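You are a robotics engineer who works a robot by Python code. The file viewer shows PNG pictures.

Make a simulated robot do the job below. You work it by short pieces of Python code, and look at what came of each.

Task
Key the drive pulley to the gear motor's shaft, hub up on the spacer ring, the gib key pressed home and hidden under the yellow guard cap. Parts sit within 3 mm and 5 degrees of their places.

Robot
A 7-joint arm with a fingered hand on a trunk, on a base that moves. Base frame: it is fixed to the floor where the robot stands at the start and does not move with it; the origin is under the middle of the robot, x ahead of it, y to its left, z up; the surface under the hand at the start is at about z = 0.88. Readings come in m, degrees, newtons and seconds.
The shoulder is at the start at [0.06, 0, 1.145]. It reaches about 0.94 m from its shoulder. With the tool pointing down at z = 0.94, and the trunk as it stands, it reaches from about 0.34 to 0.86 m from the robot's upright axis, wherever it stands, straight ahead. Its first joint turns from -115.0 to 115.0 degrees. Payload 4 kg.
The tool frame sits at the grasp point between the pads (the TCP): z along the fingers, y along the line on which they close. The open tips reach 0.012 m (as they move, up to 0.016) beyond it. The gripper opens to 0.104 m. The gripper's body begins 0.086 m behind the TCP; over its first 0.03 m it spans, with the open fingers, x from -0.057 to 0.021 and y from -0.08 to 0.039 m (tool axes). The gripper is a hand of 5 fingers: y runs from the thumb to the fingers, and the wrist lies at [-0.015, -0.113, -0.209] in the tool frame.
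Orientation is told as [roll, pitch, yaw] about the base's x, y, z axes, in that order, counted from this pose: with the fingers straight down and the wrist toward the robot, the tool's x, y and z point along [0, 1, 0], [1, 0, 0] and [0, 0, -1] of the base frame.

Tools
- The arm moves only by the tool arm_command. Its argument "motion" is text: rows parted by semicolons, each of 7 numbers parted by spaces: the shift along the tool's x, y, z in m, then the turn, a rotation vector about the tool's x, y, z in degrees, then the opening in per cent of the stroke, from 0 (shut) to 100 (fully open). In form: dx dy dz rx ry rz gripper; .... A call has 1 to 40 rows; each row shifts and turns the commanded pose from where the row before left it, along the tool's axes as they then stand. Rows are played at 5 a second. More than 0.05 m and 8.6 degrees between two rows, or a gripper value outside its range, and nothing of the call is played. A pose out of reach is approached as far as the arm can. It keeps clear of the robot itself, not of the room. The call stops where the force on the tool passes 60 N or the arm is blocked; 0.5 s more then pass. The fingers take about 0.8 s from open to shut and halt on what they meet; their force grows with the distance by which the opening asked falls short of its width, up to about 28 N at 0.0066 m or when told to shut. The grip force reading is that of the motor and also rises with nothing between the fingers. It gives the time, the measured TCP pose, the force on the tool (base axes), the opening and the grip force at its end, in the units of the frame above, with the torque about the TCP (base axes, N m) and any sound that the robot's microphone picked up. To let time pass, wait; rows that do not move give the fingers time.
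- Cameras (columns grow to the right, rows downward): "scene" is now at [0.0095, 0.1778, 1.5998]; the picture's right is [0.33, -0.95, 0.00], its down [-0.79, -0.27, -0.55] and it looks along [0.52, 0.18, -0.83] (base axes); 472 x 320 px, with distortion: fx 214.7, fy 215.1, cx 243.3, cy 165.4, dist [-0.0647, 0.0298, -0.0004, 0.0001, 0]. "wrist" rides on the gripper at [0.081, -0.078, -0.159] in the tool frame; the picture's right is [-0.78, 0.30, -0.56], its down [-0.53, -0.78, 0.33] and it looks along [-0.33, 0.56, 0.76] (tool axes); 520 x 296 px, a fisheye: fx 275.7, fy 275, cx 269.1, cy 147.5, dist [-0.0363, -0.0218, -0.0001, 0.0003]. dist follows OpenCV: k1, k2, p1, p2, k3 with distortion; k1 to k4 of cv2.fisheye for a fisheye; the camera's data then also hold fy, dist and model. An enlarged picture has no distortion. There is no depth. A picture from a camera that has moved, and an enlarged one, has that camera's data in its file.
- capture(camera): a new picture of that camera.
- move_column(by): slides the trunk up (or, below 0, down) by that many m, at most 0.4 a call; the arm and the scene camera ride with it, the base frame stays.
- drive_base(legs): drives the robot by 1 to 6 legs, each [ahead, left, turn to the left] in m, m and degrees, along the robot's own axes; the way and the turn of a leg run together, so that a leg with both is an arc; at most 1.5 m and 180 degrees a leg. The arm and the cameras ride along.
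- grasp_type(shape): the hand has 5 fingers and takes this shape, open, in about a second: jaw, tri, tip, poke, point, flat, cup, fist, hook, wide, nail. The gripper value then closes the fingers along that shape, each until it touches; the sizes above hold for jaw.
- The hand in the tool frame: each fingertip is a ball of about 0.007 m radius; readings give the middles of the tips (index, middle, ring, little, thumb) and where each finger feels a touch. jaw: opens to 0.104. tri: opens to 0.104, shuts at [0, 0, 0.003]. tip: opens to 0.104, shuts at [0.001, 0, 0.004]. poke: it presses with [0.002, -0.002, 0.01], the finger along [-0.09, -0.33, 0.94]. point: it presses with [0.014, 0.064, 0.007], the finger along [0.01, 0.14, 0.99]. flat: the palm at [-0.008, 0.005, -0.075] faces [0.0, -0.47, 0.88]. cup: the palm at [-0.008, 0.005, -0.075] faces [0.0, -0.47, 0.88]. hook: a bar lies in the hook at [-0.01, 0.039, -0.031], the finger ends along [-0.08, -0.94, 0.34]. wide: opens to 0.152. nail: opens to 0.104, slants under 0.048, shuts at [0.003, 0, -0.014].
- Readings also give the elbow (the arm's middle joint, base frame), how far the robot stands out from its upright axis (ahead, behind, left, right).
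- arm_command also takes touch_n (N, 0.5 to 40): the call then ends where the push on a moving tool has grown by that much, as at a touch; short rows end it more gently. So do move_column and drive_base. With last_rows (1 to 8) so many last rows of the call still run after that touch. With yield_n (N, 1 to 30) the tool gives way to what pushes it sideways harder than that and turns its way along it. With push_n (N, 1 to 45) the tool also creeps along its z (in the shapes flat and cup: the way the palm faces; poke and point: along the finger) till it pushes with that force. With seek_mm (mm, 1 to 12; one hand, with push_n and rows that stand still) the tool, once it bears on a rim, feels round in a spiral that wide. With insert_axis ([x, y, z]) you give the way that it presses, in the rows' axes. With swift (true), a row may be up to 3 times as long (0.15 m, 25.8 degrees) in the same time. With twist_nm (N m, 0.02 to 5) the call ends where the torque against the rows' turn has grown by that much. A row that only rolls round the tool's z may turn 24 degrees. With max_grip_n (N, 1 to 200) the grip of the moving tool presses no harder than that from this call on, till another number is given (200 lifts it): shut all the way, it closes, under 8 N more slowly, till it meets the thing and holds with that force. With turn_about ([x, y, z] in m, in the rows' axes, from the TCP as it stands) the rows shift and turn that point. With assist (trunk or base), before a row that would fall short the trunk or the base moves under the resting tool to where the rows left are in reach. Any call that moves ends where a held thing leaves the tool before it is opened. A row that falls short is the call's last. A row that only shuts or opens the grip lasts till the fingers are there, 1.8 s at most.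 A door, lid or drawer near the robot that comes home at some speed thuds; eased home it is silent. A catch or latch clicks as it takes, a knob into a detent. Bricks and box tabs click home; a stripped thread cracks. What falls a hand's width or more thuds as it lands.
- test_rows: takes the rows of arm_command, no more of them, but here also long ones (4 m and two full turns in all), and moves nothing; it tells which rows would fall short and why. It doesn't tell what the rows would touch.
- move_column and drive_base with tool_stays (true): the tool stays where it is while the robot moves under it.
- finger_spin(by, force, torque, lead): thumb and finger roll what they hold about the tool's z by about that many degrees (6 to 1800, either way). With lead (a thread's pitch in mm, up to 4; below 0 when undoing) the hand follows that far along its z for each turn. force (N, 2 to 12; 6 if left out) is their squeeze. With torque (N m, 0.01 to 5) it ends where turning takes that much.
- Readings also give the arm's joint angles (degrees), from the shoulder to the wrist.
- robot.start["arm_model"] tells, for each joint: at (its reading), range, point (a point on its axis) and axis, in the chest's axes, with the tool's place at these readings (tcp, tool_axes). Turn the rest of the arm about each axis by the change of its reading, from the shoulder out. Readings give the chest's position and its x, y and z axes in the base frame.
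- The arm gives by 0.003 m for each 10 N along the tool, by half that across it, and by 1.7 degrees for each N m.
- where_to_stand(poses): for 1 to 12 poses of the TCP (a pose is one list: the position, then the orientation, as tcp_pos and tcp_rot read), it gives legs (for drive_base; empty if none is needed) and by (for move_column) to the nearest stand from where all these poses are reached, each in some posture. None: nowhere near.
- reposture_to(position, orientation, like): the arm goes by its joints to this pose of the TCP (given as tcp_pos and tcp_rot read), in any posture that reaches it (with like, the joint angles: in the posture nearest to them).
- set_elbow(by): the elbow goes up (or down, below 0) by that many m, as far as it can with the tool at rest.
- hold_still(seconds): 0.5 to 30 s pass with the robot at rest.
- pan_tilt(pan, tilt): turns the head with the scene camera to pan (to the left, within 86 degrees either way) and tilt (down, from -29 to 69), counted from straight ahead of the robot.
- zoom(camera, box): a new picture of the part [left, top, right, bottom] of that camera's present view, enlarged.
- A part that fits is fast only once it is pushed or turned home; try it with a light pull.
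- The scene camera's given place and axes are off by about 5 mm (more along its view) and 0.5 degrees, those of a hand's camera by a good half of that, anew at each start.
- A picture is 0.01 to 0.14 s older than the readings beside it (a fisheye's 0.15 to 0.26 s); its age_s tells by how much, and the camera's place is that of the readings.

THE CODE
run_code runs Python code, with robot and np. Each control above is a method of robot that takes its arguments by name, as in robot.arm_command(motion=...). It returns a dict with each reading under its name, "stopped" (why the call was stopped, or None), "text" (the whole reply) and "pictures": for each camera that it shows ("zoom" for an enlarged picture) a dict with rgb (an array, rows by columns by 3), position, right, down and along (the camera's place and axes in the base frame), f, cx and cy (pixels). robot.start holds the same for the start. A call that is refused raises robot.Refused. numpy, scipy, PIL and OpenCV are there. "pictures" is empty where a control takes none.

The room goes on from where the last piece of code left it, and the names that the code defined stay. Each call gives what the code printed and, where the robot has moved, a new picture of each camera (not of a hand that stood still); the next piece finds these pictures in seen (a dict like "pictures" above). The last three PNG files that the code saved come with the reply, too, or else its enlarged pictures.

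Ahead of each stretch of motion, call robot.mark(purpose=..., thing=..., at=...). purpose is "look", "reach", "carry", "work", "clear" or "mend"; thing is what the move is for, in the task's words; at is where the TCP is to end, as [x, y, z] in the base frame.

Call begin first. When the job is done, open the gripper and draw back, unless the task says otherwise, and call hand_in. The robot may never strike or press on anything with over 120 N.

Request:
begin()

```text
The code runs in /workdir/runs/start0.
time_s: 0.0
tcp_pos: [0.4587, 0.143, 1.235]
tcp_rot: [0.0, -0.1, -0.1]
ft_force: [0.0, 0.6, -0.5]
ft_torque: [0.01, -0.01, 0.0]
finger_gap: 0.1034
grip_force: 0.1
shape: jaw
fingertips: [[0.0064, 0.0574, 0.0031], [-0.0108, 0.0589, 0.0042], [-0.0281, 0.0585, -0.0003], [-0.0426, 0.0567, -0.0191], [-0.0005, -0.0589, 0.0017]]
joint angles: [-21.0, -5.8, 2.6, 103.7, -18.3, 49.0, 31.7]
elbow: [0.0275, -0.0133, 1.4951]
trunk travel left (down, up): [-0.725, 0.265]
robot x, y, heading: [0.0019, -0.0053, 0.2]
stands out: [0.535, 0.276, 0.276, 0.276]
chest position: [0.0011, 0.0014, 1.144]
chest axes: [[1.0, 0.0, -0.0006], [0.0, 1.0, -0.0009], [0.0006, 0.0009, 1.0]]
head pan, tilt: [19.0, 56.5]
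at 0 s; pictures: scene, wrist
```

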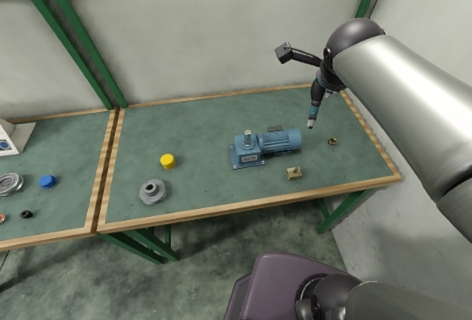

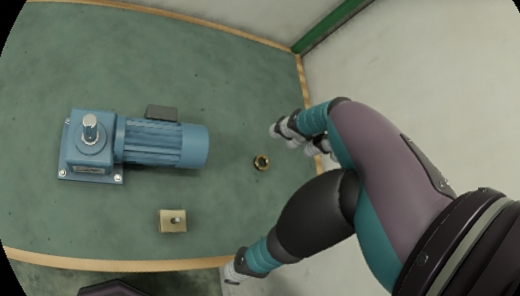

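```python
import numpy as np, cv2, json
from PIL import Image
print({k:v for k,v in robot.start.items() if k not in('pictures','text')})
for c,p in robot.start['pictures'].items():
    print(c,{k:(v if k!='rgb' else v.shape) for k,v in p.items()})
Z={}
def zoom(cam,box,name):
    r=robot.zoom(camera=cam,box=box)
    p=r['pictures']['zoom']; Z[name]=p
    Image.fromarray(p['rgb']).save(name+'.png')
    print(name,{k:(v if k!='rgb' else v.shape) for k,v in p.items()})
    return p
zoom('scene',[125,140,205,215],'s_pulley')
zoom('scene',[220,115,310,185],'s_motor')
zoom('scene',[275,125,350,190],'s_key')
```

```text
{'stopped': None, 'time_s': 0.0, 'tcp_pos': [0.4587, 0.143, 1.235], 'tcp_rot': [0.0, -0.1, -0.1], 'ft_force': [0.0, 0.6, -0.5], 'ft_torque': [0.01, -0.01, 0.0], 'finger_gap': 0.1034, 'grip_force': 0.1, 'shape': 'jaw', 'fingertips': [[0.0064, 0.0574, 0.0031], [-0.0108, 0.0589, 0.0042], [-0.0281, 0.0585, -0.0003], [-0.0426, 0.0567, -0.0191], [-0.0005, -0.0589, 0.0017]], 'joint angles': [-21.0, -5.8, 2.6, 103.7, -18.3, 49.0, 31.7], 'elbow': [0.0275, -0.0133, 1.4951], 'trunk travel left (down, up)': [-0.725, 0.265], 'robot x, y, heading': [0.0019, -0.0053, 0.2], 'stands out': [0.535, 0.276, 0.276, 0.276], 'chest position': [0.0011, 0.0014, 1.144], 'chest axes': [[1.0, 0.0, -0.0006], [0.0, 1.0, -0.0009], [0.0006, 0.0009, 1.0]], 'head pan, tilt': [19.0, 56.5], 'arm_model': {'at': [-21.02, -5.79, 2.6, 103.71, -18.33, 48.98, 31.66], 'range': [[-112.0, 112.0], [-18.0, 155.0], [-147.0, 147.0], [2.0, 152.0], [-164.0, 164.0], [-115.0, 115.0], [-172.0, 172.0]], 'point': [[0.0594, -0.0009, -0.0999], [0.0593, -0.001, 0.0001], [0.0494, -0.0049, 0.1046], [0.0261, -0.014, 0.3483], [0.1278, 0.0304, 0.333], [0.3439, 0.1247, 0.3004], [0.386, 0.1247, 0.2445]], 'axis': [[0.0006, 0.0009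, -1.0], [-0.3587, 0.9335, 0.0006], [-0.0948, -0.0371, 0.9948], [-0.4005, 0.9163, -0.004], [0.9079, 0.3962, -0.1369], [-0.4191, 0.8514, -0.3153], [0.6022, 0.0008, -0.7983]], 'slides': [False, False, False, False, False, False, False], 'tcp': [0.4575, 0.1399, 0.0913], 'tool_axes': [[-0.0001, 1.0, 0.0009], [1.0, 0.0001, 0.0005], [0.0005, 0.0009, -1.0]]}}
scene {'position': array([0.0095, 0.1778, 1.5998]), 'right': array([ 3.250e-01, -9.457e-01,  7.000e-04]), 'down': array([-0.7892, -0.2716, -0.5509]), 'along': array([ 0.5211,  0.1785, -0.8346]), 'f': 214.7, 'cx': 243.3, 'cy': 165.4, 'fy': 215.1, 'dist': array([-0.0647,  0.0298, -0.0004,  0.0001,  0.    ]), 'model': 'radial', 'age_s': 0.026, 'rgb': (320, 472, 3)}
wrist {'position': array([0.3804, 0.2232, 1.3945]), 'right': array([ 0.2964, -0.7756,  0.5574]), 'down': array([-0.7763, -0.5356, -0.3324]), 'along': array([ 0.5563, -0.3341, -0.7608]), 'f': 275.7, 'cx': 269.1, 'cy': 147.5, 'fy': 275.0, 'dist': array([-0.0363, -0.0218, -0.0001,  0.0003]), 'model': 'fisheye', 'age_s': 0.214, 'rgb': (296, 520, 3)}
s_pulley {'position': array([0.0095, 0.1778, 1.5998]), 'right': array([ 3.250e-01, -9.457e-01,  7.000e-04]), 'down': array([-0.7892, -0.2716, -0.5509]), 'along': array([ 0.5211,  0.1785, -0.8346]), 'f': 896.6, 'cx': 568.2, 'cy': 107.5, 'age_s': 0.026, 'rgb': (319, 472, 3)}
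s_motor {'position': array([0.0095, 0.1778, 1.5998]), 'right': array([ 3.250e-01, -9.457e-01,  7.000e-04]), 'down': array([-0.7892, -0.2716, -0.5509]), 'along': array([ 0.5211,  0.1785, -0.8346]), 'f': 971.7, 'cx': 136.5, 'cy': 229.7, 'age_s': 0.026, 'rgb': (319, 472, 3)}
s_key {'position': array([0.0095, 0.1778, 1.5998]), 'right': array([ 3.250e-01, -9.457e-01,  7.000e-04]), 'down': array([-0.7892, -0.2716, -0.5509]), 'along': array([ 0.5211,  0.1785, -0.8346]), 'f': 1038.6, 'cx': -103.4, 'cy': 197.9, 'age_s': 0.026, 'rgb': (319, 472, 3)}
at 0 s; pictures: s_pulley.png, s_motor.png, s_key.png
```

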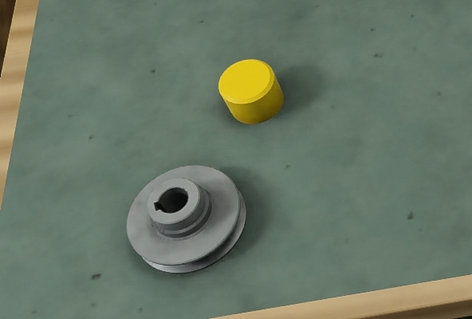

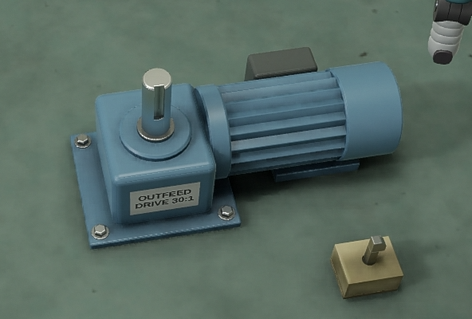

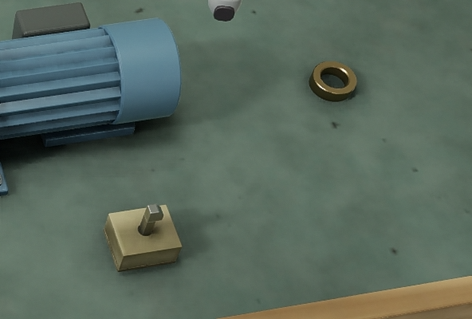

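```python
zoom('wrist',[60,100,130,160],'w_shaft')
zoom('wrist',[145,195,205,245],'w_key')
zoom('wrist',[235,140,290,185],'w_ring')
```

```text
w_shaft {'position': array([0.3804, 0.2232, 1.3945]), 'right': array([ 0.2964, -0.7756,  0.5574]), 'down': array([-0.7763, -0.5356, -0.3324]), 'along': array([ 0.5563, -0.3341, -0.7608]), 'f': 1150.6, 'cx': 1164.3, 'cy': 358.1, 'age_s': 0.214, 'rgb': (520, 520, 3)}
w_key {'position': array([0.3804, 0.2232, 1.3945]), 'right': array([ 0.2964, -0.7756,  0.5574]), 'down': array([-0.7763, -0.5356, -0.3324]), 'along': array([ 0.5563, -0.3341, -0.7608]), 'f': 1880.1, 'cx': 971.0, 'cy': -290.3, 'age_s': 0.214, 'rgb': (520, 520, 3)}
w_ring {'position': array([0.3804, 0.2232, 1.3945]), 'right': array([ 0.2964, -0.7756,  0.5574]), 'down': array([-0.7763, -0.5356, -0.3324]), 'along': array([ 0.5563, -0.3341, -0.7608]), 'f': 1939.9, 'cx': 306.9, 'cy': 152.4, 'age_s': 0.214, 'rgb': (520, 520, 3)}
at 0 s; pictures: w_shaft.png, w_key.png, w_ring.png
```

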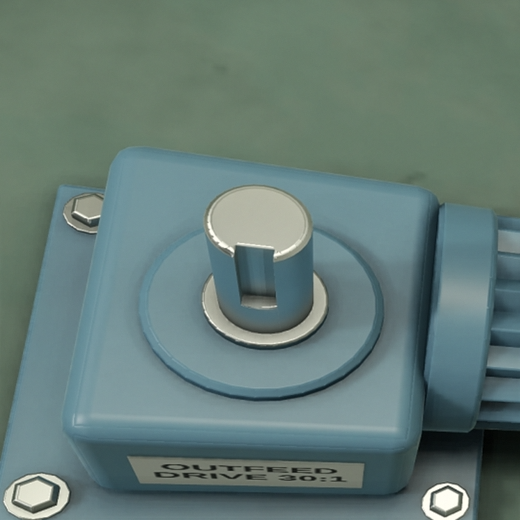

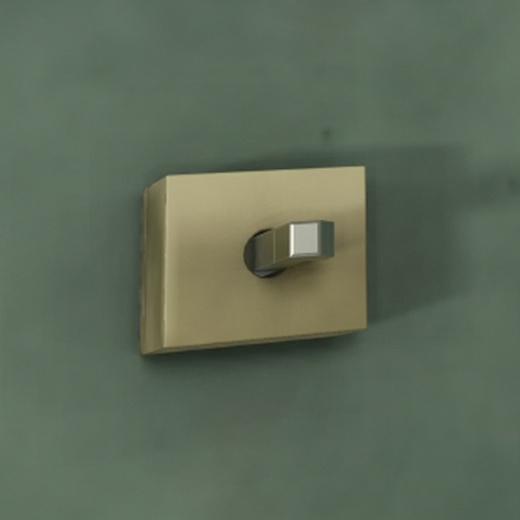

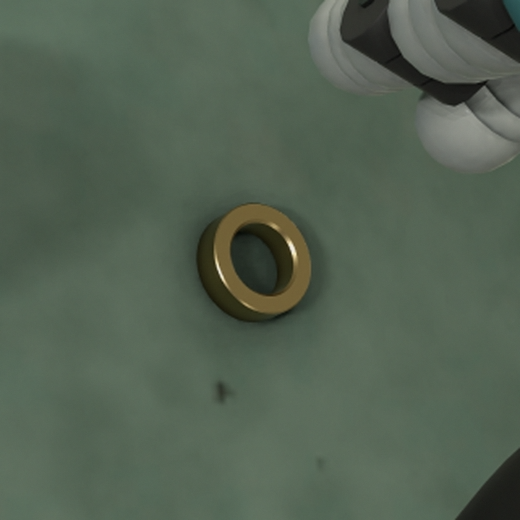

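```python
zoom('scene',[232,123,267,155],'s_shaft2')
zoom('scene',[280,160,310,185],'s_key2')
zoom('scene',[133,175,173,208],'s_pulley2')
```

```text
s_shaft2 {'position': array([0.0095, 0.1778, 1.5998]), 'right': array([ 3.250e-01, -9.457e-01,  7.000e-04]), 'down': array([-0.7892, -0.2716, -0.5509]), 'along': array([ 0.5211,  0.1785, -0.8346]), 'f': 2132.6, 'cx': 173.8, 'cy': 421.7, 'age_s': 0.026, 'rgb': (319, 472, 3)}
s_key2 {'position': array([0.0095, 0.1778, 1.5998]), 'right': array([ 3.250e-01, -9.457e-01,  7.000e-04]), 'down': array([-0.7892, -0.2716, -0.5509]), 'along': array([ 0.5211,  0.1785, -0.8346]), 'f': 2729.4, 'cx': -424.3, 'cy': 68.5, 'age_s': 0.026, 'rgb': (319, 472, 3)}
s_pulley2 {'position': array([0.0095, 0.1778, 1.5998]), 'right': array([ 3.250e-01, -9.457e-01,  7.000e-04]), 'down': array([-0.7892, -0.2716, -0.5509]), 'along': array([ 0.5211,  0.1785, -0.8346]), 'f': 2034.9, 'cx': 1103.8, 'cy': -91.8, 'age_s': 0.026, 'rgb': (319, 472, 3)}
at 0 s; pictures: s_shaft2.png, s_key2.png, s_pulley2.png
```

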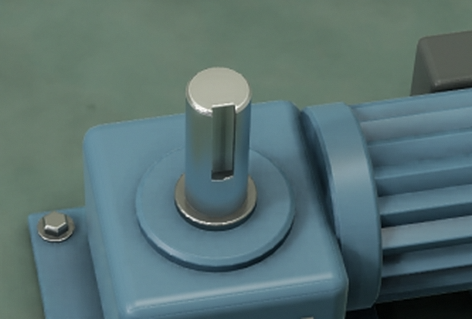

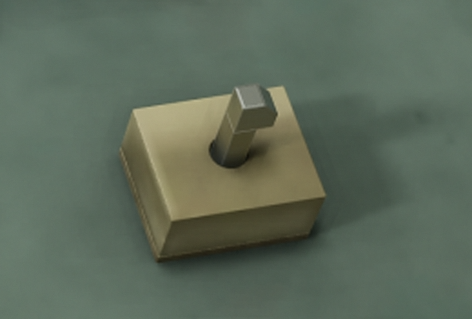

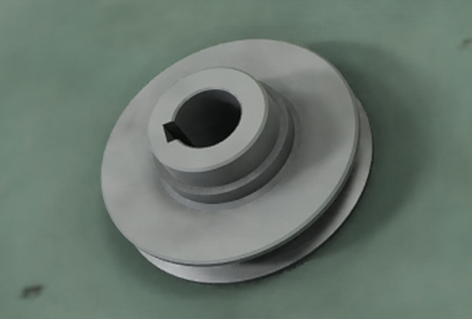

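```python
from scipy.spatial.transform import Rotation as Rot
np.set_printoptions(precision=4,suppress=True,linewidth=150)
def ray(p,u,v):
    x=(u-p['cx'])/p['f']; y=(v-p['cy'])/p.get('fy',p['f'])
    m=p.get('model')
    if m=='fisheye':
        K=np.array([[p['f'],0,p['cx']],[0,p['fy'],p['cy']],[0,0,1]])
        x,y=cv2.fisheye.undistortPoints(np.array([[[u,v]]],float),K,np.array(p['dist'],float))[0,0]
    elif m=='radial':
        K=np.array([[p['f'],0,p['cx']],[0,p['fy'],p['cy']],[0,0,1]])
        x,y=cv2.undistortPoints(np.array([[[u,v]]],float),K,np.array(p['dist'],float))[0,0]
    d=x*np.array(p['right'])+y*np.array(p['down'])+np.array(p['along'])
    return np.array(p['position'],float),d/np.linalg.norm(d)
def onz(p,u,v,z):
    o,d=ray(p,u,v); return o+d*(z-o[2])/d[2]
def tri(*obs):
    A=np.zeros((3,3));b=np.zeros(3);rs=[]
    for p,u,v in obs:
        o,d=ray(p,u,v);M=np.eye(3)-np.outer(d,d);A+=M;b+=M@o;rs.append((M,o))
    X=np.linalg.solve(A,b)
    return X,[round(float(np.linalg.norm(M@(X-o))),4) for M,o in rs]
def proj(p,X):
    X=np.atleast_2d(X)-p['position']
    c=np.stack([X@p['right'],X@p['down'],X@p['along']],1)
    m=p.get('model')
    if m=='fisheye':
        K=np.array([[p['f'],0,p['cx']],[0,p['fy'],p['cy']],[0,0,1]])
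        return cv2.fisheye.projectPoints(c[:,None,:],np.zeros(3),np.zeros(3),K,np.array(p['dist'],float))[0][:,0]
    if m=='radial':
        K=np.array([[p['f'],0,p['cx']],[0,p['fy'],p['cy']],[0,0,1]])
        return cv2.projectPoints(c[:,None,:],np.zeros(3),np.zeros(3),K,np.array(p['dist'],float))[0][:,0]
    return np.stack([c[:,0]/c[:,2]*p['f']+p['cx'],c[:,1]/c[:,2]*p['f']+p['cy']],1)
print('shaft top',tri((Z['s_shaft2'],218,89),(Z['w_shaft'],258,220)))
print('shaft base',tri((Z['s_shaft2'],216,197),(Z['w_shaft'],265,305)))
print('keyway bottom',tri((Z['s_shaft2'],222,180),(Z['w_shaft'],259,307)))
print('bolt FL',tri((Z['s_motor'],99,231),(Z['w_shaft'],36,493)))
print('bolt FR',tri((Z['s_motor'],226,211),(Z['w_shaft'],446,500)))
print('bolt BL',tri((Z['s_motor'],82,139),(Z['w_shaft'],88,206)))
print('key top',tri((Z['s_key2'],251,96),(Z['w_key'],305,238)))
print('block',tri((Z['s_key2'],134,109),(Z['w_key'],167,176)))
print('block',tri((Z['s_key2'],171,221),(Z['w_key'],162,347)))
print('block',tri((Z['s_key2'],326,196),(Z['w_key'],367,328)))
print('block',tri((Z['s_key2'],285,87),(Z['w_key'],365,166)))
print('block bottom',tri((Z['s_key2'],158,262),(Z['w_key'],141,353)))
print('ring top',tri((Z['s_key'],334,77),(Z['w_ring'],263,259)))
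zoom('scene',[152,147,184,173],'s_cap2')
zoom('scene',[320,130,345,152],'s_ring2')
zoom('scene',[0,100,130,235],'s_left')
```

```text
shaft top (array([0.5155, 0.3341, 1.0178]), [0.0001, 0.0001])
shaft base (array([0.5133, 0.3329, 0.9591]), [0.0003, 0.0003])
keyway bottom (array([0.5056, 0.3284, 0.9798]), [0.0002, 0.0002])
bolt FL (array([0.4473, 0.3627, 0.8792]), [0.0003, 0.0003])
bolt FR (array([0.5033, 0.2614, 0.8813]), [0.0007, 0.0007])
bolt BL (array([0.5383, 0.414 , 0.8817]), [0.0006, 0.0006])
key top (array([0.4833, 0.1309, 0.9295]), [0.0005, 0.0005])
block (array([0.489 , 0.1616, 0.8984]), [0.0004, 0.0004])
block (array([0.4542, 0.1425, 0.8978]), [0.0005, 0.0005])
block (array([0.4775, 0.1004, 0.8985]), [0.0006, 0.0006])
block (array([0.5129, 0.1194, 0.8972]), [0.0005, 0.0005])
block bottom (array([0.4548, 0.142 , 0.8723]), [0.0004, 0.0004])
ring top (array([0.7041, 0.0028, 0.8875]), [0.0012, 0.0012])
s_cap2 {'position': array([0.0095, 0.1778, 1.5998]), 'right': array([ 0.325 , -0.9457,  0.0007]), 'down': array([-0.7892, -0.2716, -0.5509]), 'along': array([ 0.5211,  0.1785, -0.8346]), 'f': 2604.9, 'cx': 1157.9, 'cy': 225.3, 'age_s': 0.026, 'rgb': (319, 472, 3)}
s_ring2 {'position': array([0.0095, 0.1778, 1.5998]), 'right': array([ 0.325 , -0.9457,  0.0007]), 'down': array([-0.7892, -0.2716, -0.5509]), 'along': array([ 0.5211,  0.1785, -0.8346]), 'f': 3052.4, 'cx': -1047.1, 'cy': 509.9, 'age_s': 0.026, 'rgb': (319, 472, 3)}
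s_left {'position': array([0.0095, 0.1778, 1.5998]), 'right': array([ 0.325 , -0.9457,  0.0007]), 'down': array([-0.7892, -0.2716, -0.5509]), 'along': array([ 0.5211,  0.1785, -0.8346]), 'f': 490.9, 'cx': 579.4, 'cy': 154.2, 'age_s': 0.026, 'rgb': (319, 472, 3)}
at 0 s; pictures: s_cap2.png, s_ring2.png, s_left.png
```

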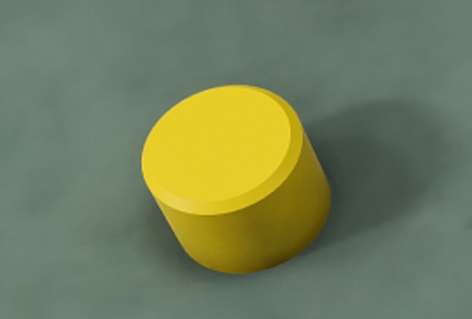

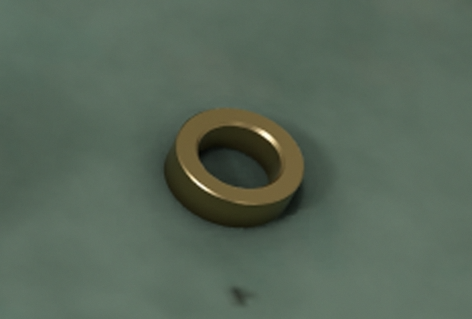

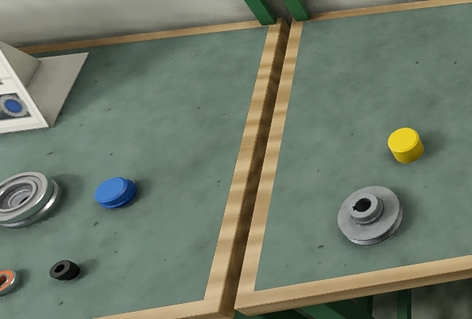

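```python
from scipy.optimize import least_squares
def up(name,k=2,box=None,out=None):
    im=Z[name]['rgb']
    if box: im=im[box[1]:box[3],box[0]:box[2]]
    im=cv2.resize(im,None,fx=k,fy=k,interpolation=cv2.INTER_CUBIC)
    Image.fromarray(im).save(out or name+'_u.png')
def circ(c,r,n=120,a0=0,a1=360):
    a=np.radians(np.linspace(a0,a1,n)); return np.stack([c[0]+r*np.cos(a),c[1]+r*np.sin(a),np.full(n,c[2])],1)
def overlay(p,curves,out,k=2,box=None):
    im=p['rgb'].copy(); ox=oy=0
    if box: im=im[box[1]:box[3],box[0]:box[2]]; ox,oy=box[:2]
    im=cv2.resize(im,None,fx=k,fy=k,interpolation=cv2.INTER_CUBIC)
    cols=[(255,0,0),(0,255,255),(255,0,255),(0,255,0),(255,128,0),(0,0,255)]
    for i,cv in enumerate(curves):
        uv=(proj(p,cv)-[ox,oy]+0.5)*k-0.5
        for q in uv:
            if np.all(np.abs(q)<1e4): cv2.circle(im,(int(round(q[0]*16)),int(round(q[1]*16))),12,cols[i%6],-1,cv2.LINE_AA,4)
    Image.fromarray(im).save(out)
def fitcirc(p,pts,z):
    P=np.array([onz(p,u,v,z) for u,v in pts])[:,:2]
    f=lambda x: np.linalg.norm(P-x[:2],axis=1)-x[2]
    r=least_squares(f,[*P.mean(0),0.02]); return r.x,np.abs(r.fun).max()
up('s_pulley2',2);up('s_cap2',2);up('s_key2',3,box=[100,60,350,280])
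```

```text
at 0 s; pictures: s_pulley2_u.png, s_cap2_u.png, s_key2_u.png
```

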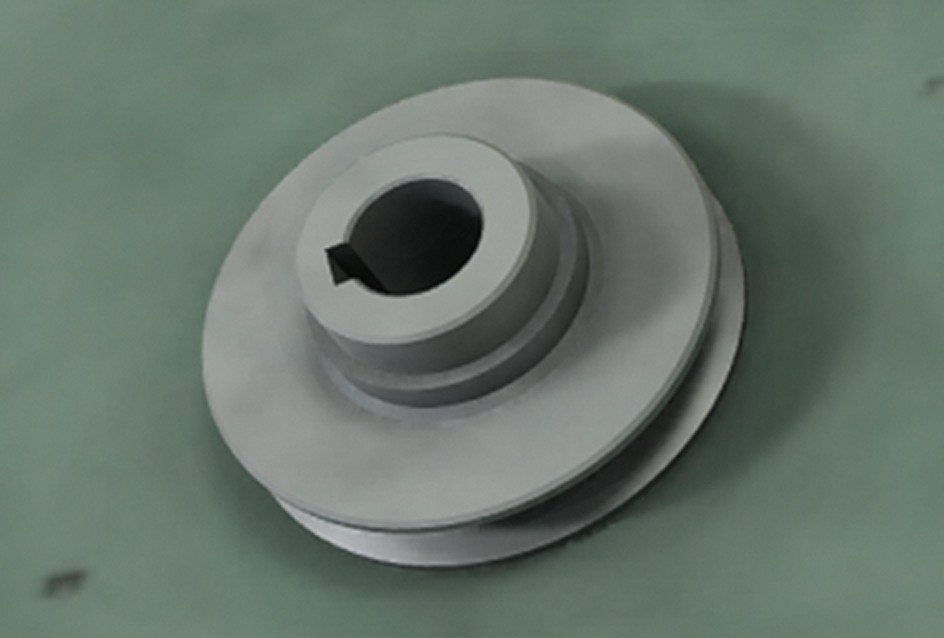

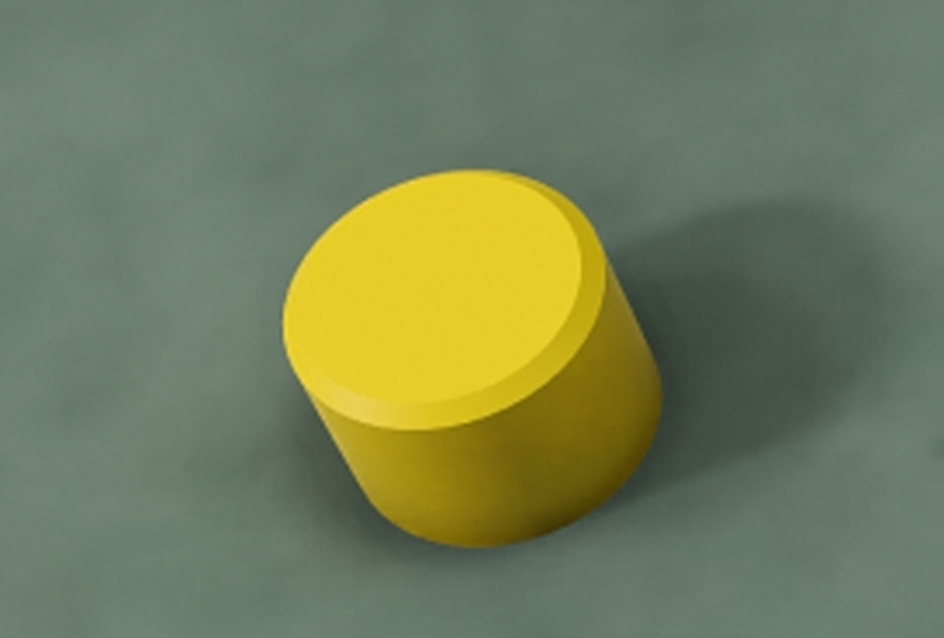

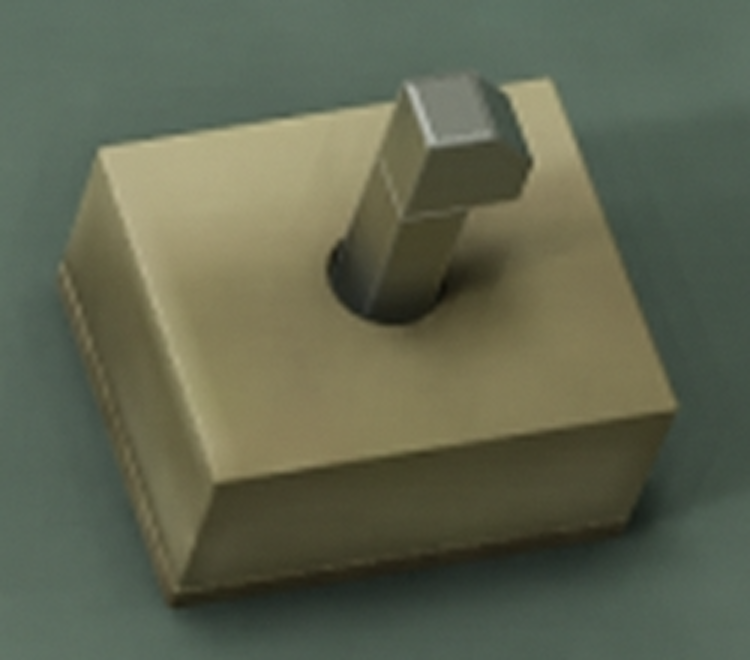

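```python
h=lambda pts,k=2,o=(0,0):[((u+0.5)/k-0.5+o[0],(v+0.5)/k-0.5+o[1]) for u,v in pts]
p=Z['s_pulley2']
low=h([(272,495),(330,543),(430,566),(540,548),(640,484),(715,395),(744,295),(730,225)])
upf=h([(202,355),(230,250),(330,143),(420,95),(520,78),(620,101),(690,170),(714,260),(680,370),(590,462),(500,510),(400,524),(290,500),(225,435)])
hub=h([(298,260),(320,200),(380,150),(440,135),(500,155),(530,215),(505,280),(450,323),(390,336),(325,313)])
bore=h([(350,230),(380,195),(430,179),(470,195),(483,225),(465,265),(430,288),(395,296),(365,286)])
zt=0.871
cl,e=fitcirc(p,low,zt+0.002);print('low',cl,e)
for nm,pts in(('upf',upf),('hub',hub),('bore',bore)):
    best=min(((np.linalg.norm(fitcirc(p,pts,z)[0][:2]-cl[:2]),z) for z in np.arange(0.87,0.95,0.0005)))
    print(nm,best,fitcirc(p,pts,best[1]))
zh=best[1]
for q in h([(325,249),(335,284),(347,242),(354,278)]): print(onz(p,*q,zh))
p=Z['s_cap2']
cb=h([(375,505),(420,536),(480,547),(550,533),(620,484),(655,430),(661,390)])
ct=h([(284,320),(310,250),(380,193),(470,171),(540,190),(581,260),(550,335),(480,386),(400,404),(320,383)])
cl,e=fitcirc(p,cb,zt);print('capb',cl,e)
best=min(((np.linalg.norm(fitcirc(p,ct,z)[0][:2]-cl[:2]),z) for z in np.arange(0.87,0.95,0.0005)));print(best,fitcirc(p,ct,best[1]))
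p=Z['s_ring2']
rb=[(165,165),(175,197),(205,219),(245,227),(280,218)]
rt=[(176,148),(190,119),(228,108),(275,123),(303,168),(288,196),(252,205),(205,190)]
ri=[(197,150),(228,125),(265,137),(283,167),(250,188),(215,178)]
cl,e=fitcirc(p,rb,zt);print('ringb',cl,e)
for z in (0.879,0.881,0.883,0.885): print(z,fitcirc(p,rt,z),fitcirc(p,ri,z))
p=Z['w_shaft']
st=[(205,222),(220,195),(255,185),(295,198),(313,228),(298,255)]
print('shaft',fitcirc(p,st,1.017))
print('collar',fitcirc(p,[(202,300),(215,330),(265,347),(310,333),(328,305),(318,278)],0.959))
for q in [(236,245),(274,249),(234,257),(274,262)]: print(onz(p,*q,1.0178))
p=Z['s_shaft2']
for q in [(212,106),(234,103),(212,114),(235,110)]: print(onz(p,*q,1.0178))
up('w_shaft',4,box=[170,160,360,370]);up('s_shaft2',4,box=[150,50,290,250]);up('w_key',5,box=[220,190,360,300])
```

```text
low [0.2373 0.6137 0.0486] 0.000573900116959361
upf (np.float64(0.00017453695397515257), np.float64(0.8899999999999978)) (array([0.2374, 0.6138, 0.0481]), np.float64(0.0005530887749725585))
hub (np.float64(0.0003889867388796103), np.float64(0.914999999999995)) (array([0.2376, 0.6135, 0.0212]), np.float64(0.00037323888271817776))
bore (np.float64(0.00011519483464549731), np.float64(0.9144999999999951)) (array([0.2373, 0.6138, 0.0124]), np.float64(0.0002571746080555909))
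[0.2296 0.6282 0.9145]
[0.2239 0.6223 0.9145]
[0.2322 0.6252 0.9145]
[0.2261 0.6197 0.9145]
capb [0.3717 0.6238 0.0255] 0.0003184238349998904
(np.float64(0.0006215361765707499), np.float64(0.9099999999999956)) (array([0.3712, 0.6241, 0.0231]), np.float64(0.0006712890818608985))
ringb [0.7085 0.0015 0.0195] 0.0003124291828833711
0.879 (array([0.7108, 0.0013, 0.0192]), np.float64(0.000283208745747731)) (array([0.7106, 0.0013, 0.0127]), np.float64(0.0003312426077808524))
0.881 (array([0.7089, 0.0018, 0.0191]), np.float64(0.0002824229280411622)) (array([0.7086, 0.0018, 0.0126]), np.float64(0.0003303235108296221))
0.883 (array([0.7069, 0.0023, 0.019 ]), np.float64(0.00028163711032432384)) (array([0.7067, 0.0023, 0.0126]), np.float64(0.00032940441387810035))
0.885 (array([0.705 , 0.0027, 0.019 ]), np.float64(0.0002808512926015701)) (array([0.7047, 0.0027, 0.0125]), np.float64(0.0003284853169266636))
shaft (array([0.5149, 0.333 , 0.0122]), np.float64(0.00020012282585668388))
collar (array([0.5147, 0.3333, 0.0159]), np.float64(0.0002233848298850323))
[0.5062 0.3333 1.0178]
[0.5104 0.326  1.0178]
[0.503  0.3316 1.0178]
[0.5072 0.3237 1.0178]
[0.507  0.3337 1.0178]
[0.511  0.3266 1.0178]
[0.5034 0.3325 1.0178]
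[0.5079 0.3253 1.0178]
at 0 s; pictures: w_shaft_u.png, s_shaft2_u.png, w_key_u.png
```

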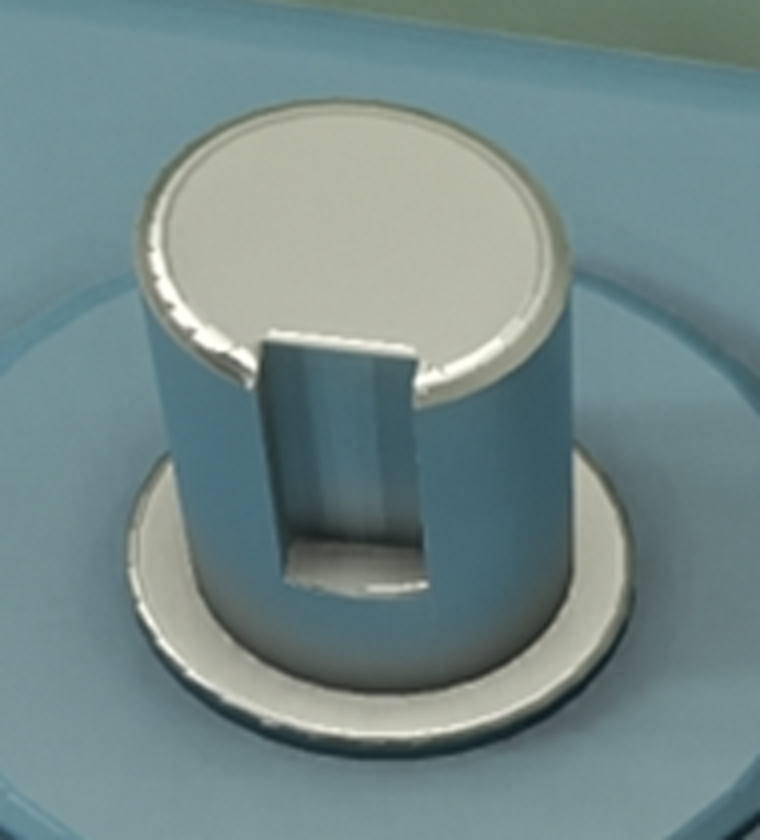

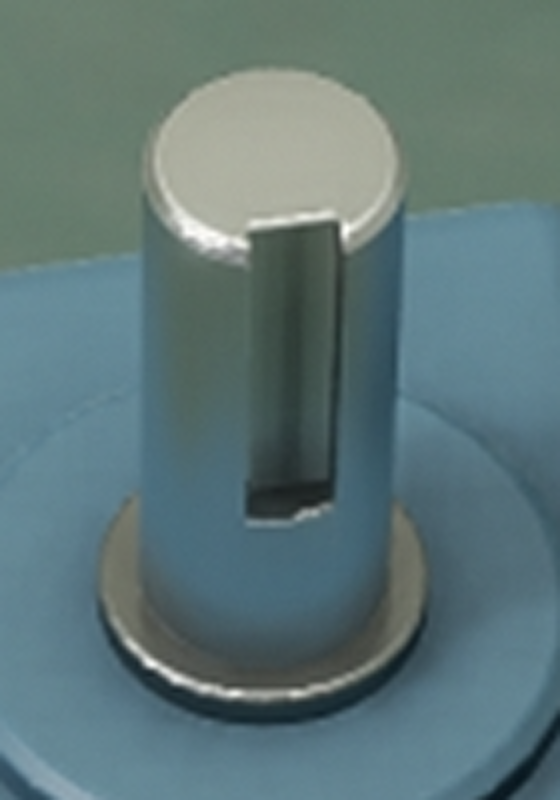

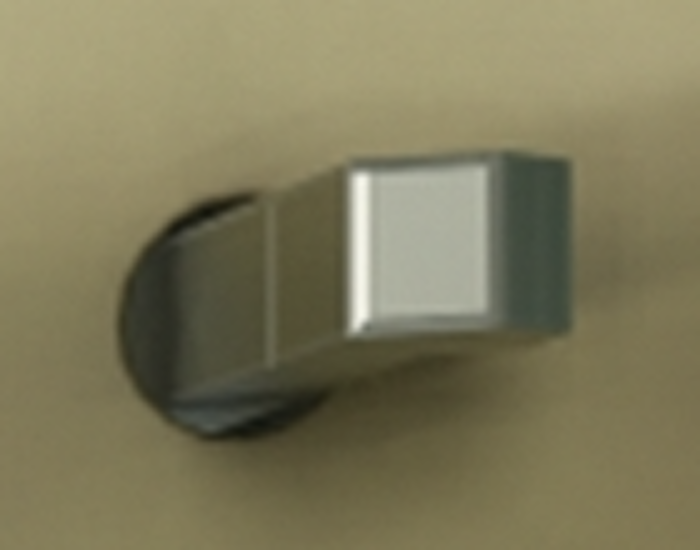

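```python
from scipy.interpolate import CubicSpline, PchipInterpolator
R0=np.array([[0,1,0],[1,0,0],[0,0,-1.]]).T
def Rof(rpy): return Rot.from_euler('xyz',rpy,degrees=True).as_matrix()@R0
def rpyof(R): return Rot.from_matrix(R@R0.T).as_euler('xyz',degrees=True)
S={'last':robot.start}
def show(r,keys=('time_s','stopped','tcp_pos','tcp_rot','ft_force','ft_torque','finger_gap','grip_force','fingertips','joint angles')):
    print(r['text'])
def cur():
    r=S['last']; return np.array(r['tcp_pos'],float),Rof(r['tcp_rot'])
def rows_from(poses,grips,start=None):
    p,R=start or cur(); out=[]
    for (q,Q),g in zip(poses,grips):
        d=R.T@(q-p); w=Rot.from_matrix(R.T@Q).as_rotvec(degrees=True)
        out.append('%.5f %.5f %.5f %.3f %.3f %.3f %.1f'%(*d,*w,g)); p,R=q,Q
    return '; '.join(out)
def trows(wps,start=None,g=50):
    r=robot.test_rows(motion=rows_from([(np.array(p,float),Rof(o)) for p,o in wps],[g]*len(wps),start)); print(r['text']); return r
trows([((0.708,0.002,0.95),(0,0,0)),((0.708,0.002,0.882),(0,0,0)),((0.65,0.1,1.06),(0,0,10)),((0.515,0.333,1.05),(0,0,29)),((0.515,0.333,0.97),(0,0,29)),((0.515,0.333,1.06),(0,0,29)),
 ((0.237,0.614,0.98),(0,0,13)),((0.237,0.614,0.905),(0,0,13)),((0.3,0.55,1.08),(0,0,40)),((0.515,0.333,1.08),(0,0,89)),((0.515,0.333,1.0),(0,0,89)),((0.515,0.333,1.06),(0,0,89)),
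 ((0.483,0.131,1.0),(0,0,29)),((0.483,0.131,0.925),(0,0,29)),((0.483,0.131,1.05),(0,0,20)),((0.508,0.329,1.08),(0,0,-61)),((0.508,0.329,1.03),(0,0,-61)),((0.508,0.329,1.08),(0,0,-61)),
 ((0.372,0.624,0.96),(0,0,40)),((0.372,0.624,0.9),(0,0,40)),((0.515,0.333,1.08),(0,0,29))])
```

```text
every row is in reach
fingertips at the last pose, as now bent (base frame): [[0.562, 0.365, 1.078], [0.571, 0.35, 1.077], [0.579, 0.335, 1.081], [0.585, 0.321, 1.1], [0.462, 0.302, 1.079]]
at 0 s; pictures: scene, wrist
```

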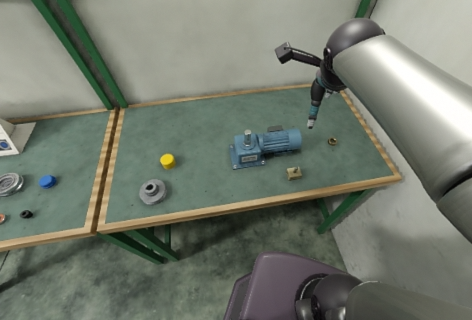

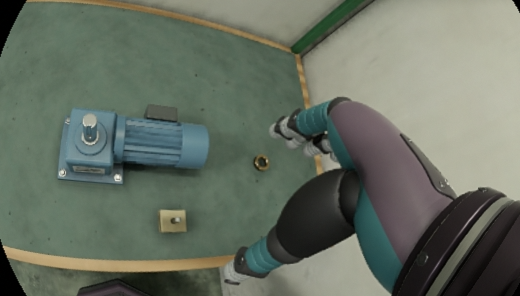

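```python
def plan(wps,g0,g1=None,v=0.04,w=7.5,start=None,gspan=(0,1),nmin=2):
    """smooth path through waypoints (pos, rpy) with eased ends"""
    p0,Rs=start or cur()
    P=[p0]+[np.array(a,float) for a,b in wps]; O=[rpyof(Rs)]+[np.array(b,float) for a,b in wps]
    P=np.array(P);O=np.array(O)
    seg=np.maximum(np.linalg.norm(np.diff(P,axis=0),axis=1)/v,np.linalg.norm(np.diff(O,axis=0),axis=1)/w)+1e-6
    t=np.r_[0,np.cumsum(seg)]
    f=PchipInterpolator(t,np.c_[P,O]) if len(P)>2 else (lambda s: np.c_[P,O][0]+np.outer(np.atleast_1d(s)/t[-1],np.c_[P,O][1]-np.c_[P,O][0]))
    ss=np.linspace(0,t[-1],600);X=f(ss)
    c=np.r_[0,np.cumsum(np.maximum(np.linalg.norm(np.diff(X[:,:3],axis=0),axis=1)/v,np.linalg.norm(np.diff(X[:,3:],axis=0),axis=1)/w)+1e-9)]
    n=nmin
    while True:
        wts=np.minimum(1,np.minimum(np.arange(1,n+1),np.arange(n,0,-1))/2.6)
        if c[-1]/wts.sum()<=1: break
        n+=1
    u=np.cumsum(wts)/wts.sum()
    Y=f(np.interp(u*c[-1],c,ss))
    g1=g0 if g1 is None else g1
    gs=g0+(g1-g0)*np.clip((u-gspan[0])/(gspan[1]-gspan[0]),0,1)
    return [(y[:3],Rof(y[3:])) for y in Y],gs
LOG=[]
def cmd(motion,quiet=False,**kw):
    r=robot.arm_command(motion=motion,**kw); S['last']=r; LOG.append(r)
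    if not quiet: brief(r)
    return r
def brief(r):
    t=r['text'].split('\n')
    print('\n'.join(l for l in t if not l.startswith(('elbow','trunk','robot x','stands','chest','head','shape'))))
def go(wps,g0,g1=None,v=0.04,w=7.5,gspan=(0,1),start=None,hold=0,**kw):
    poses,gs=plan(wps,g0,g1,v,w,start=start,gspan=gspan)
    poses=poses+[poses[-1]]*hold; gs=list(gs)+[gs[-1]]*hold
    print('rows',len(poses))
    return cmd(rows_from(poses,gs,start),**kw)
robot.mark(purpose='reach',thing='spacer ring',at=[0.708,0.002,0.882])
r=robot.grasp_type(shape='tri');S['last']=r;brief(r)
r=go([((0.69,0.012,1.02),(0,0,9)),((0.707,0.001,0.94),(0,0,10))],100,62)
```

```text
time_s: 0.9
tcp_pos: [0.4587, 0.1428, 1.2355]
tcp_rot: [0.0, 0.0, -0.1]
ft_force: [0.2, 0.3, -0.2]
ft_torque: [0.02, 0.0, -0.01]
finger_gap: 0.1019
grip_force: 0.0
fingertips: [[0.0076, 0.0584, 0.0031], [-0.0089, 0.0595, 0.0033], [-0.0255, -0.0062, -0.0502], [-0.0368, -0.0087, -0.0548], [-0.0005, -0.0589, 0.0017]]
joint angles: [-21.0, -5.8, 2.6, 103.6, -18.3, 49.1, 31.6]
rows 13
time_s: 4.9
tcp_pos: [0.7068, -0.0, 0.9399]
tcp_rot: [0.0, 0.3, 9.8]
ft_force: [0.1, -0.2, 0.0]
ft_torque: [-0.03, -0.01, 0.03]
finger_gap: 0.0639
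grip_force: 0.1
fingertips: [[0.0078, 0.0398, 0.0035], [-0.0095, 0.0395, 0.0031], [-0.0254, -0.0074, -0.055], [-0.0373, -0.0077, -0.0616], [0.0, -0.0409, 0.0031]]
joint angles: [9.4, 50.0, 8.9, 79.6, 9.8, 15.3, -24.3]
joints allow a turn about the tool's z of: [130.0, -90.0]
at 5 s; pictures: scene, wrist
```

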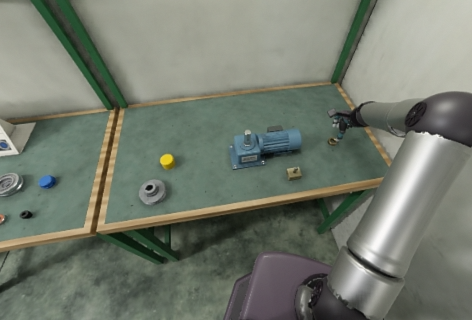

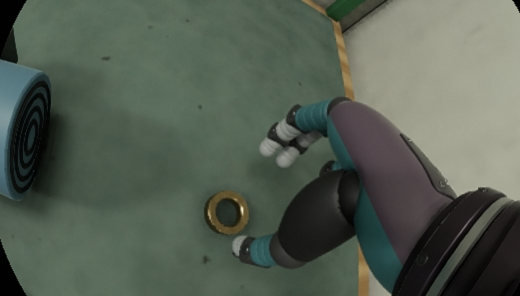

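```python
POSE={}
def zoomp(cam,box,name):
    p=zoom(cam,box,name); POSE[name]=S['last']; return p
p=zoomp('wrist',[197,183,257,243],'w_ring2')
p=zoomp('wrist',[190,120,330,275],'w_hand2')
def tips(r=None):
    r=r or S['last']; return np.array(r['tcp_pos'])+np.array(r['fingertips'])@Rof(r['tcp_rot']).T
print(tips()); print(proj(p,tips()))
overlay(p,[tips(),circ([0.708,0.002,0.881],0.019)],'ov.png',k=2)
zoomp('scene',[318,105,368,155],'s_hand2')
```

```text
w_ring2 {'position': array([0.6169, 0.0658, 1.0989]), 'right': array([ 0.4268, -0.7139,  0.5551]), 'down': array([-0.6751, -0.66  , -0.3298]), 'along': array([ 0.6018, -0.234 , -0.7636]), 'f': 1939.9, 'cx': 576.2, 'cy': -229.1, 'age_s': 0.194, 'rgb': (520, 520, 3)}
w_hand2 {'position': array([0.6169, 0.0658, 1.0989]), 'right': array([ 0.4268, -0.7139,  0.5551]), 'down': array([-0.6751, -0.66  , -0.3298]), 'along': array([ 0.6018, -0.234 , -0.7636]), 'f': 828.2, 'cx': 292.4, 'cy': 85.7, 'age_s': 0.194, 'rgb': (520, 520, 3)}
[[ 0.7447  0.0145  0.9362]
 [ 0.7473 -0.0026  0.9366]
 [ 0.7041 -0.0262  0.9949]
 [ 0.7059 -0.038   1.0015]
 [ 0.6665 -0.007   0.937 ]]
[[295.7713  90.7039]
 [347.1042 126.0803]
 [536.5343 280.8828]
 [608.2725 306.4055]
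 [211.0034 415.7635]]
s_hand2 {'position': array([0.0117, 0.1771, 1.5999]), 'right': array([ 0.325 , -0.9457, -0.0002]), 'down': array([-0.7899, -0.2714, -0.5499]), 'along': array([ 0.52  ,  0.1789, -0.8352]), 'f': 1337.3, 'cx': -395.8, 'cy': 383.9, 'age_s': 0.039, 'rgb': (319, 472, 3)}
at 5 s; pictures: w_hand2.png, ov.png, s_hand2.png
```

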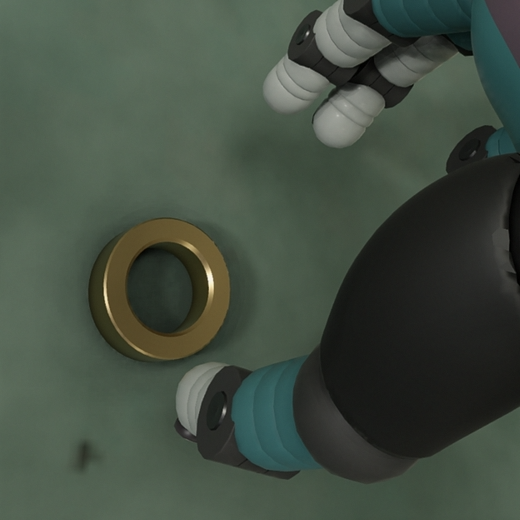

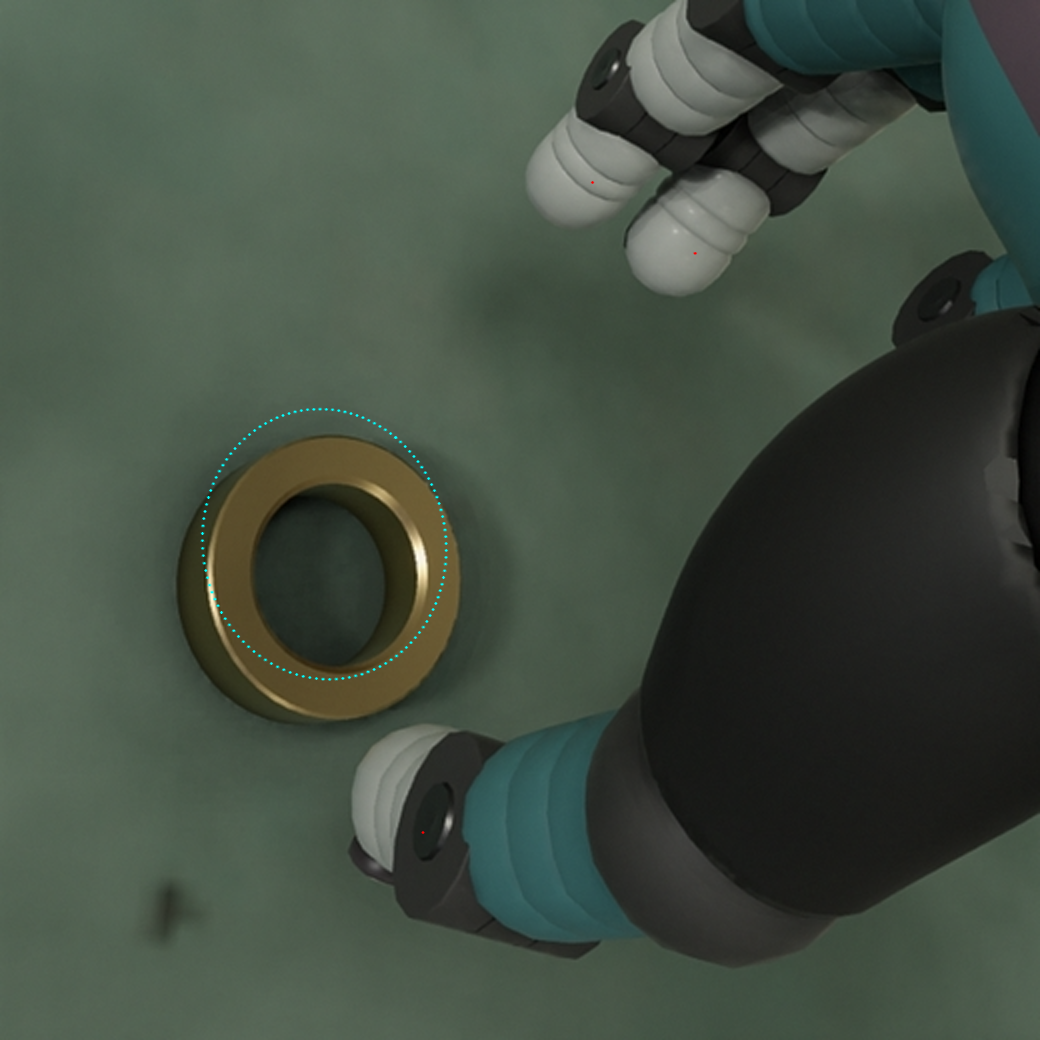

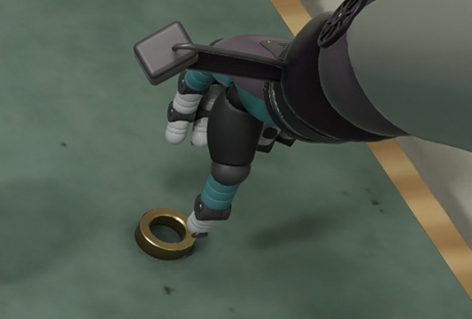

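```python
p=Z['w_hand2']
rt=h([(330,437),(262,463),(222,520),(211,580),(225,650),(275,705),(335,719),(400,692),(445,640),(459,570),(440,500),(390,453)])
rb=h([(178,590),(185,535),(195,655),(235,703),(290,723)])
for z in (0.878,0.881,0.884,0.887): print(z,fitcirc(p,rt,z),fitcirc(Z['w_ring'],[(257,204),(230,213),(216,235),(215,262),(230,296),(270,316),(300,303),(312,270),(305,238),(285,213)],z))
print('spot',tri((p,82,456),(Z['w_ring'],222,392)),tri((p,82,456),(Z['s_ring2'],238,295)),tri((p,82,456),(Z['s_hand2'],167,291)))
print('ring',tri((p,167,288.5),(Z['w_ring'],263,260)))
up('w_ring2',2)
```

```text
0.878 (array([ 0.7063, -0.0029,  0.0198]), np.float64(0.0007839580089074004)) (array([ 0.7113, -0.0029,  0.0198]), np.float64(0.0006432325755839456))
0.881 (array([ 0.7051, -0.002 ,  0.0195]), np.float64(0.0007733112256653706)) (array([ 0.7093, -0.0016,  0.0197]), np.float64(0.0006394964719752746))
0.884 (array([ 0.7039, -0.0011,  0.0192]), np.float64(0.0007626644423262621)) (array([ 0.7074, -0.0003,  0.0196]), np.float64(0.0006357603683738132))
0.887 (array([ 0.7027, -0.0001,  0.019 ]), np.float64(0.000752017659091983)) (array([0.7055, 0.0011, 0.0194]), np.float64(0.0006320242985722591))
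spot (array([ 0.6561, -0.0038,  0.8851]), [0.0011, 0.0011]) (array([ 0.6567, -0.0054,  0.8788]), [0.0015, 0.0015]) (array([ 0.6569, -0.0057,  0.8779]), [0.0014, 0.0014])
ring (array([0.6986, 0.0042, 0.8962]), [0.0013, 0.0013])
at 5 s; pictures: w_ring2_u.png
```

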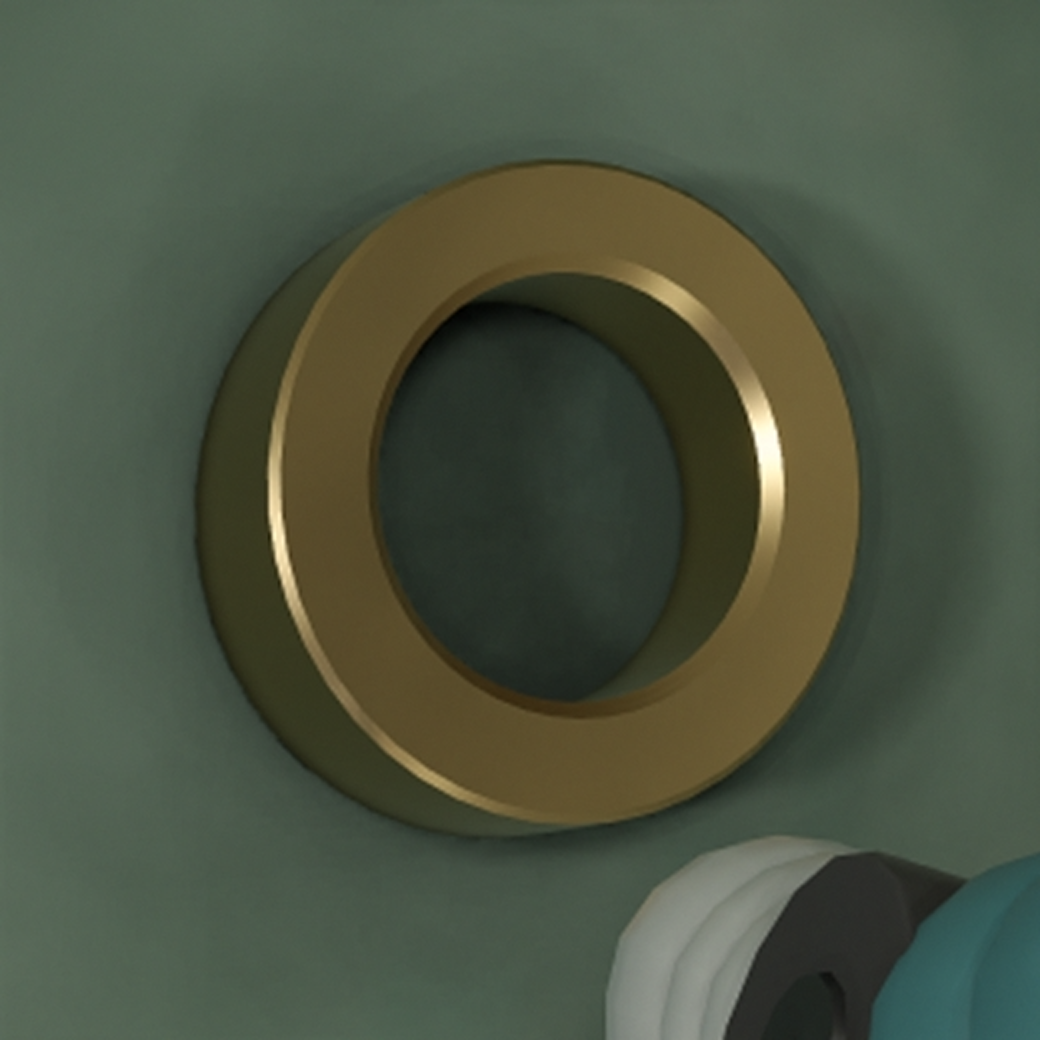

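```python
r=go([((0.7042,-0.0018,0.899),(0,0,10))],62,52,v=0.025,quiet=True)
print(r['tcp_pos'],r['tcp_rot'],r['ft_force'])
r=cmd('; '.join(['0 0 0.002 0 0 0 52']*10),touch_n=2,last_rows=1) if False else cmd('; '.join(['0 0 0.002 0 0 0 52']*10),touch_n=2)
p=zoomp('wrist',[220,110,350,260],'w_hand3')
```

```text
rows 4
[0.7053, -0.0036, 0.8999] [0.1, -0.2, 10.2] [0.0, 0.2, 1.0]
time_s: 8.0
tcp_pos: [0.705, -0.0026, 0.8926]
tcp_rot: [0.1, -0.1, 10.2]
ft_force: [-0.1, -0.5, -0.1]
ft_torque: [-0.01, 0.01, 0.0]
finger_gap: 0.0538
grip_force: 0.1
fingertips: [[0.0079, 0.0343, 0.0036], [-0.0084, 0.0336, 0.004], [-0.0254, -0.0074, -0.055], [-0.0373, -0.0077, -0.0616], [-0.0006, -0.0351, 0.0026]]
touch: [-, -, -, -, [0.0046, -0.0391, 0.0117]]
joint angles: [11.5, 55.3, 11.5, 79.8, 9.3, 9.9, -26.8]
joints allow a turn about the tool's z of: [130.0, -90.0]
stopped in row 6: the force on the tool changed by as much as was asked; the commanded pose now lies on the row's line, as far along as the tool got
w_hand3 {'position': array([0.613 , 0.0627, 1.0523]), 'right': array([ 0.4299, -0.7128,  0.5541]), 'down': array([-0.669 , -0.6637, -0.3347]), 'along': array([ 0.6064, -0.2268, -0.7622]), 'f': 873.6, 'cx': 202.0, 'cy': 123.7, 'age_s': 0.224, 'rgb': (520, 520, 3)}
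at 8 s; pictures: scene, wrist, w_hand3.png
```

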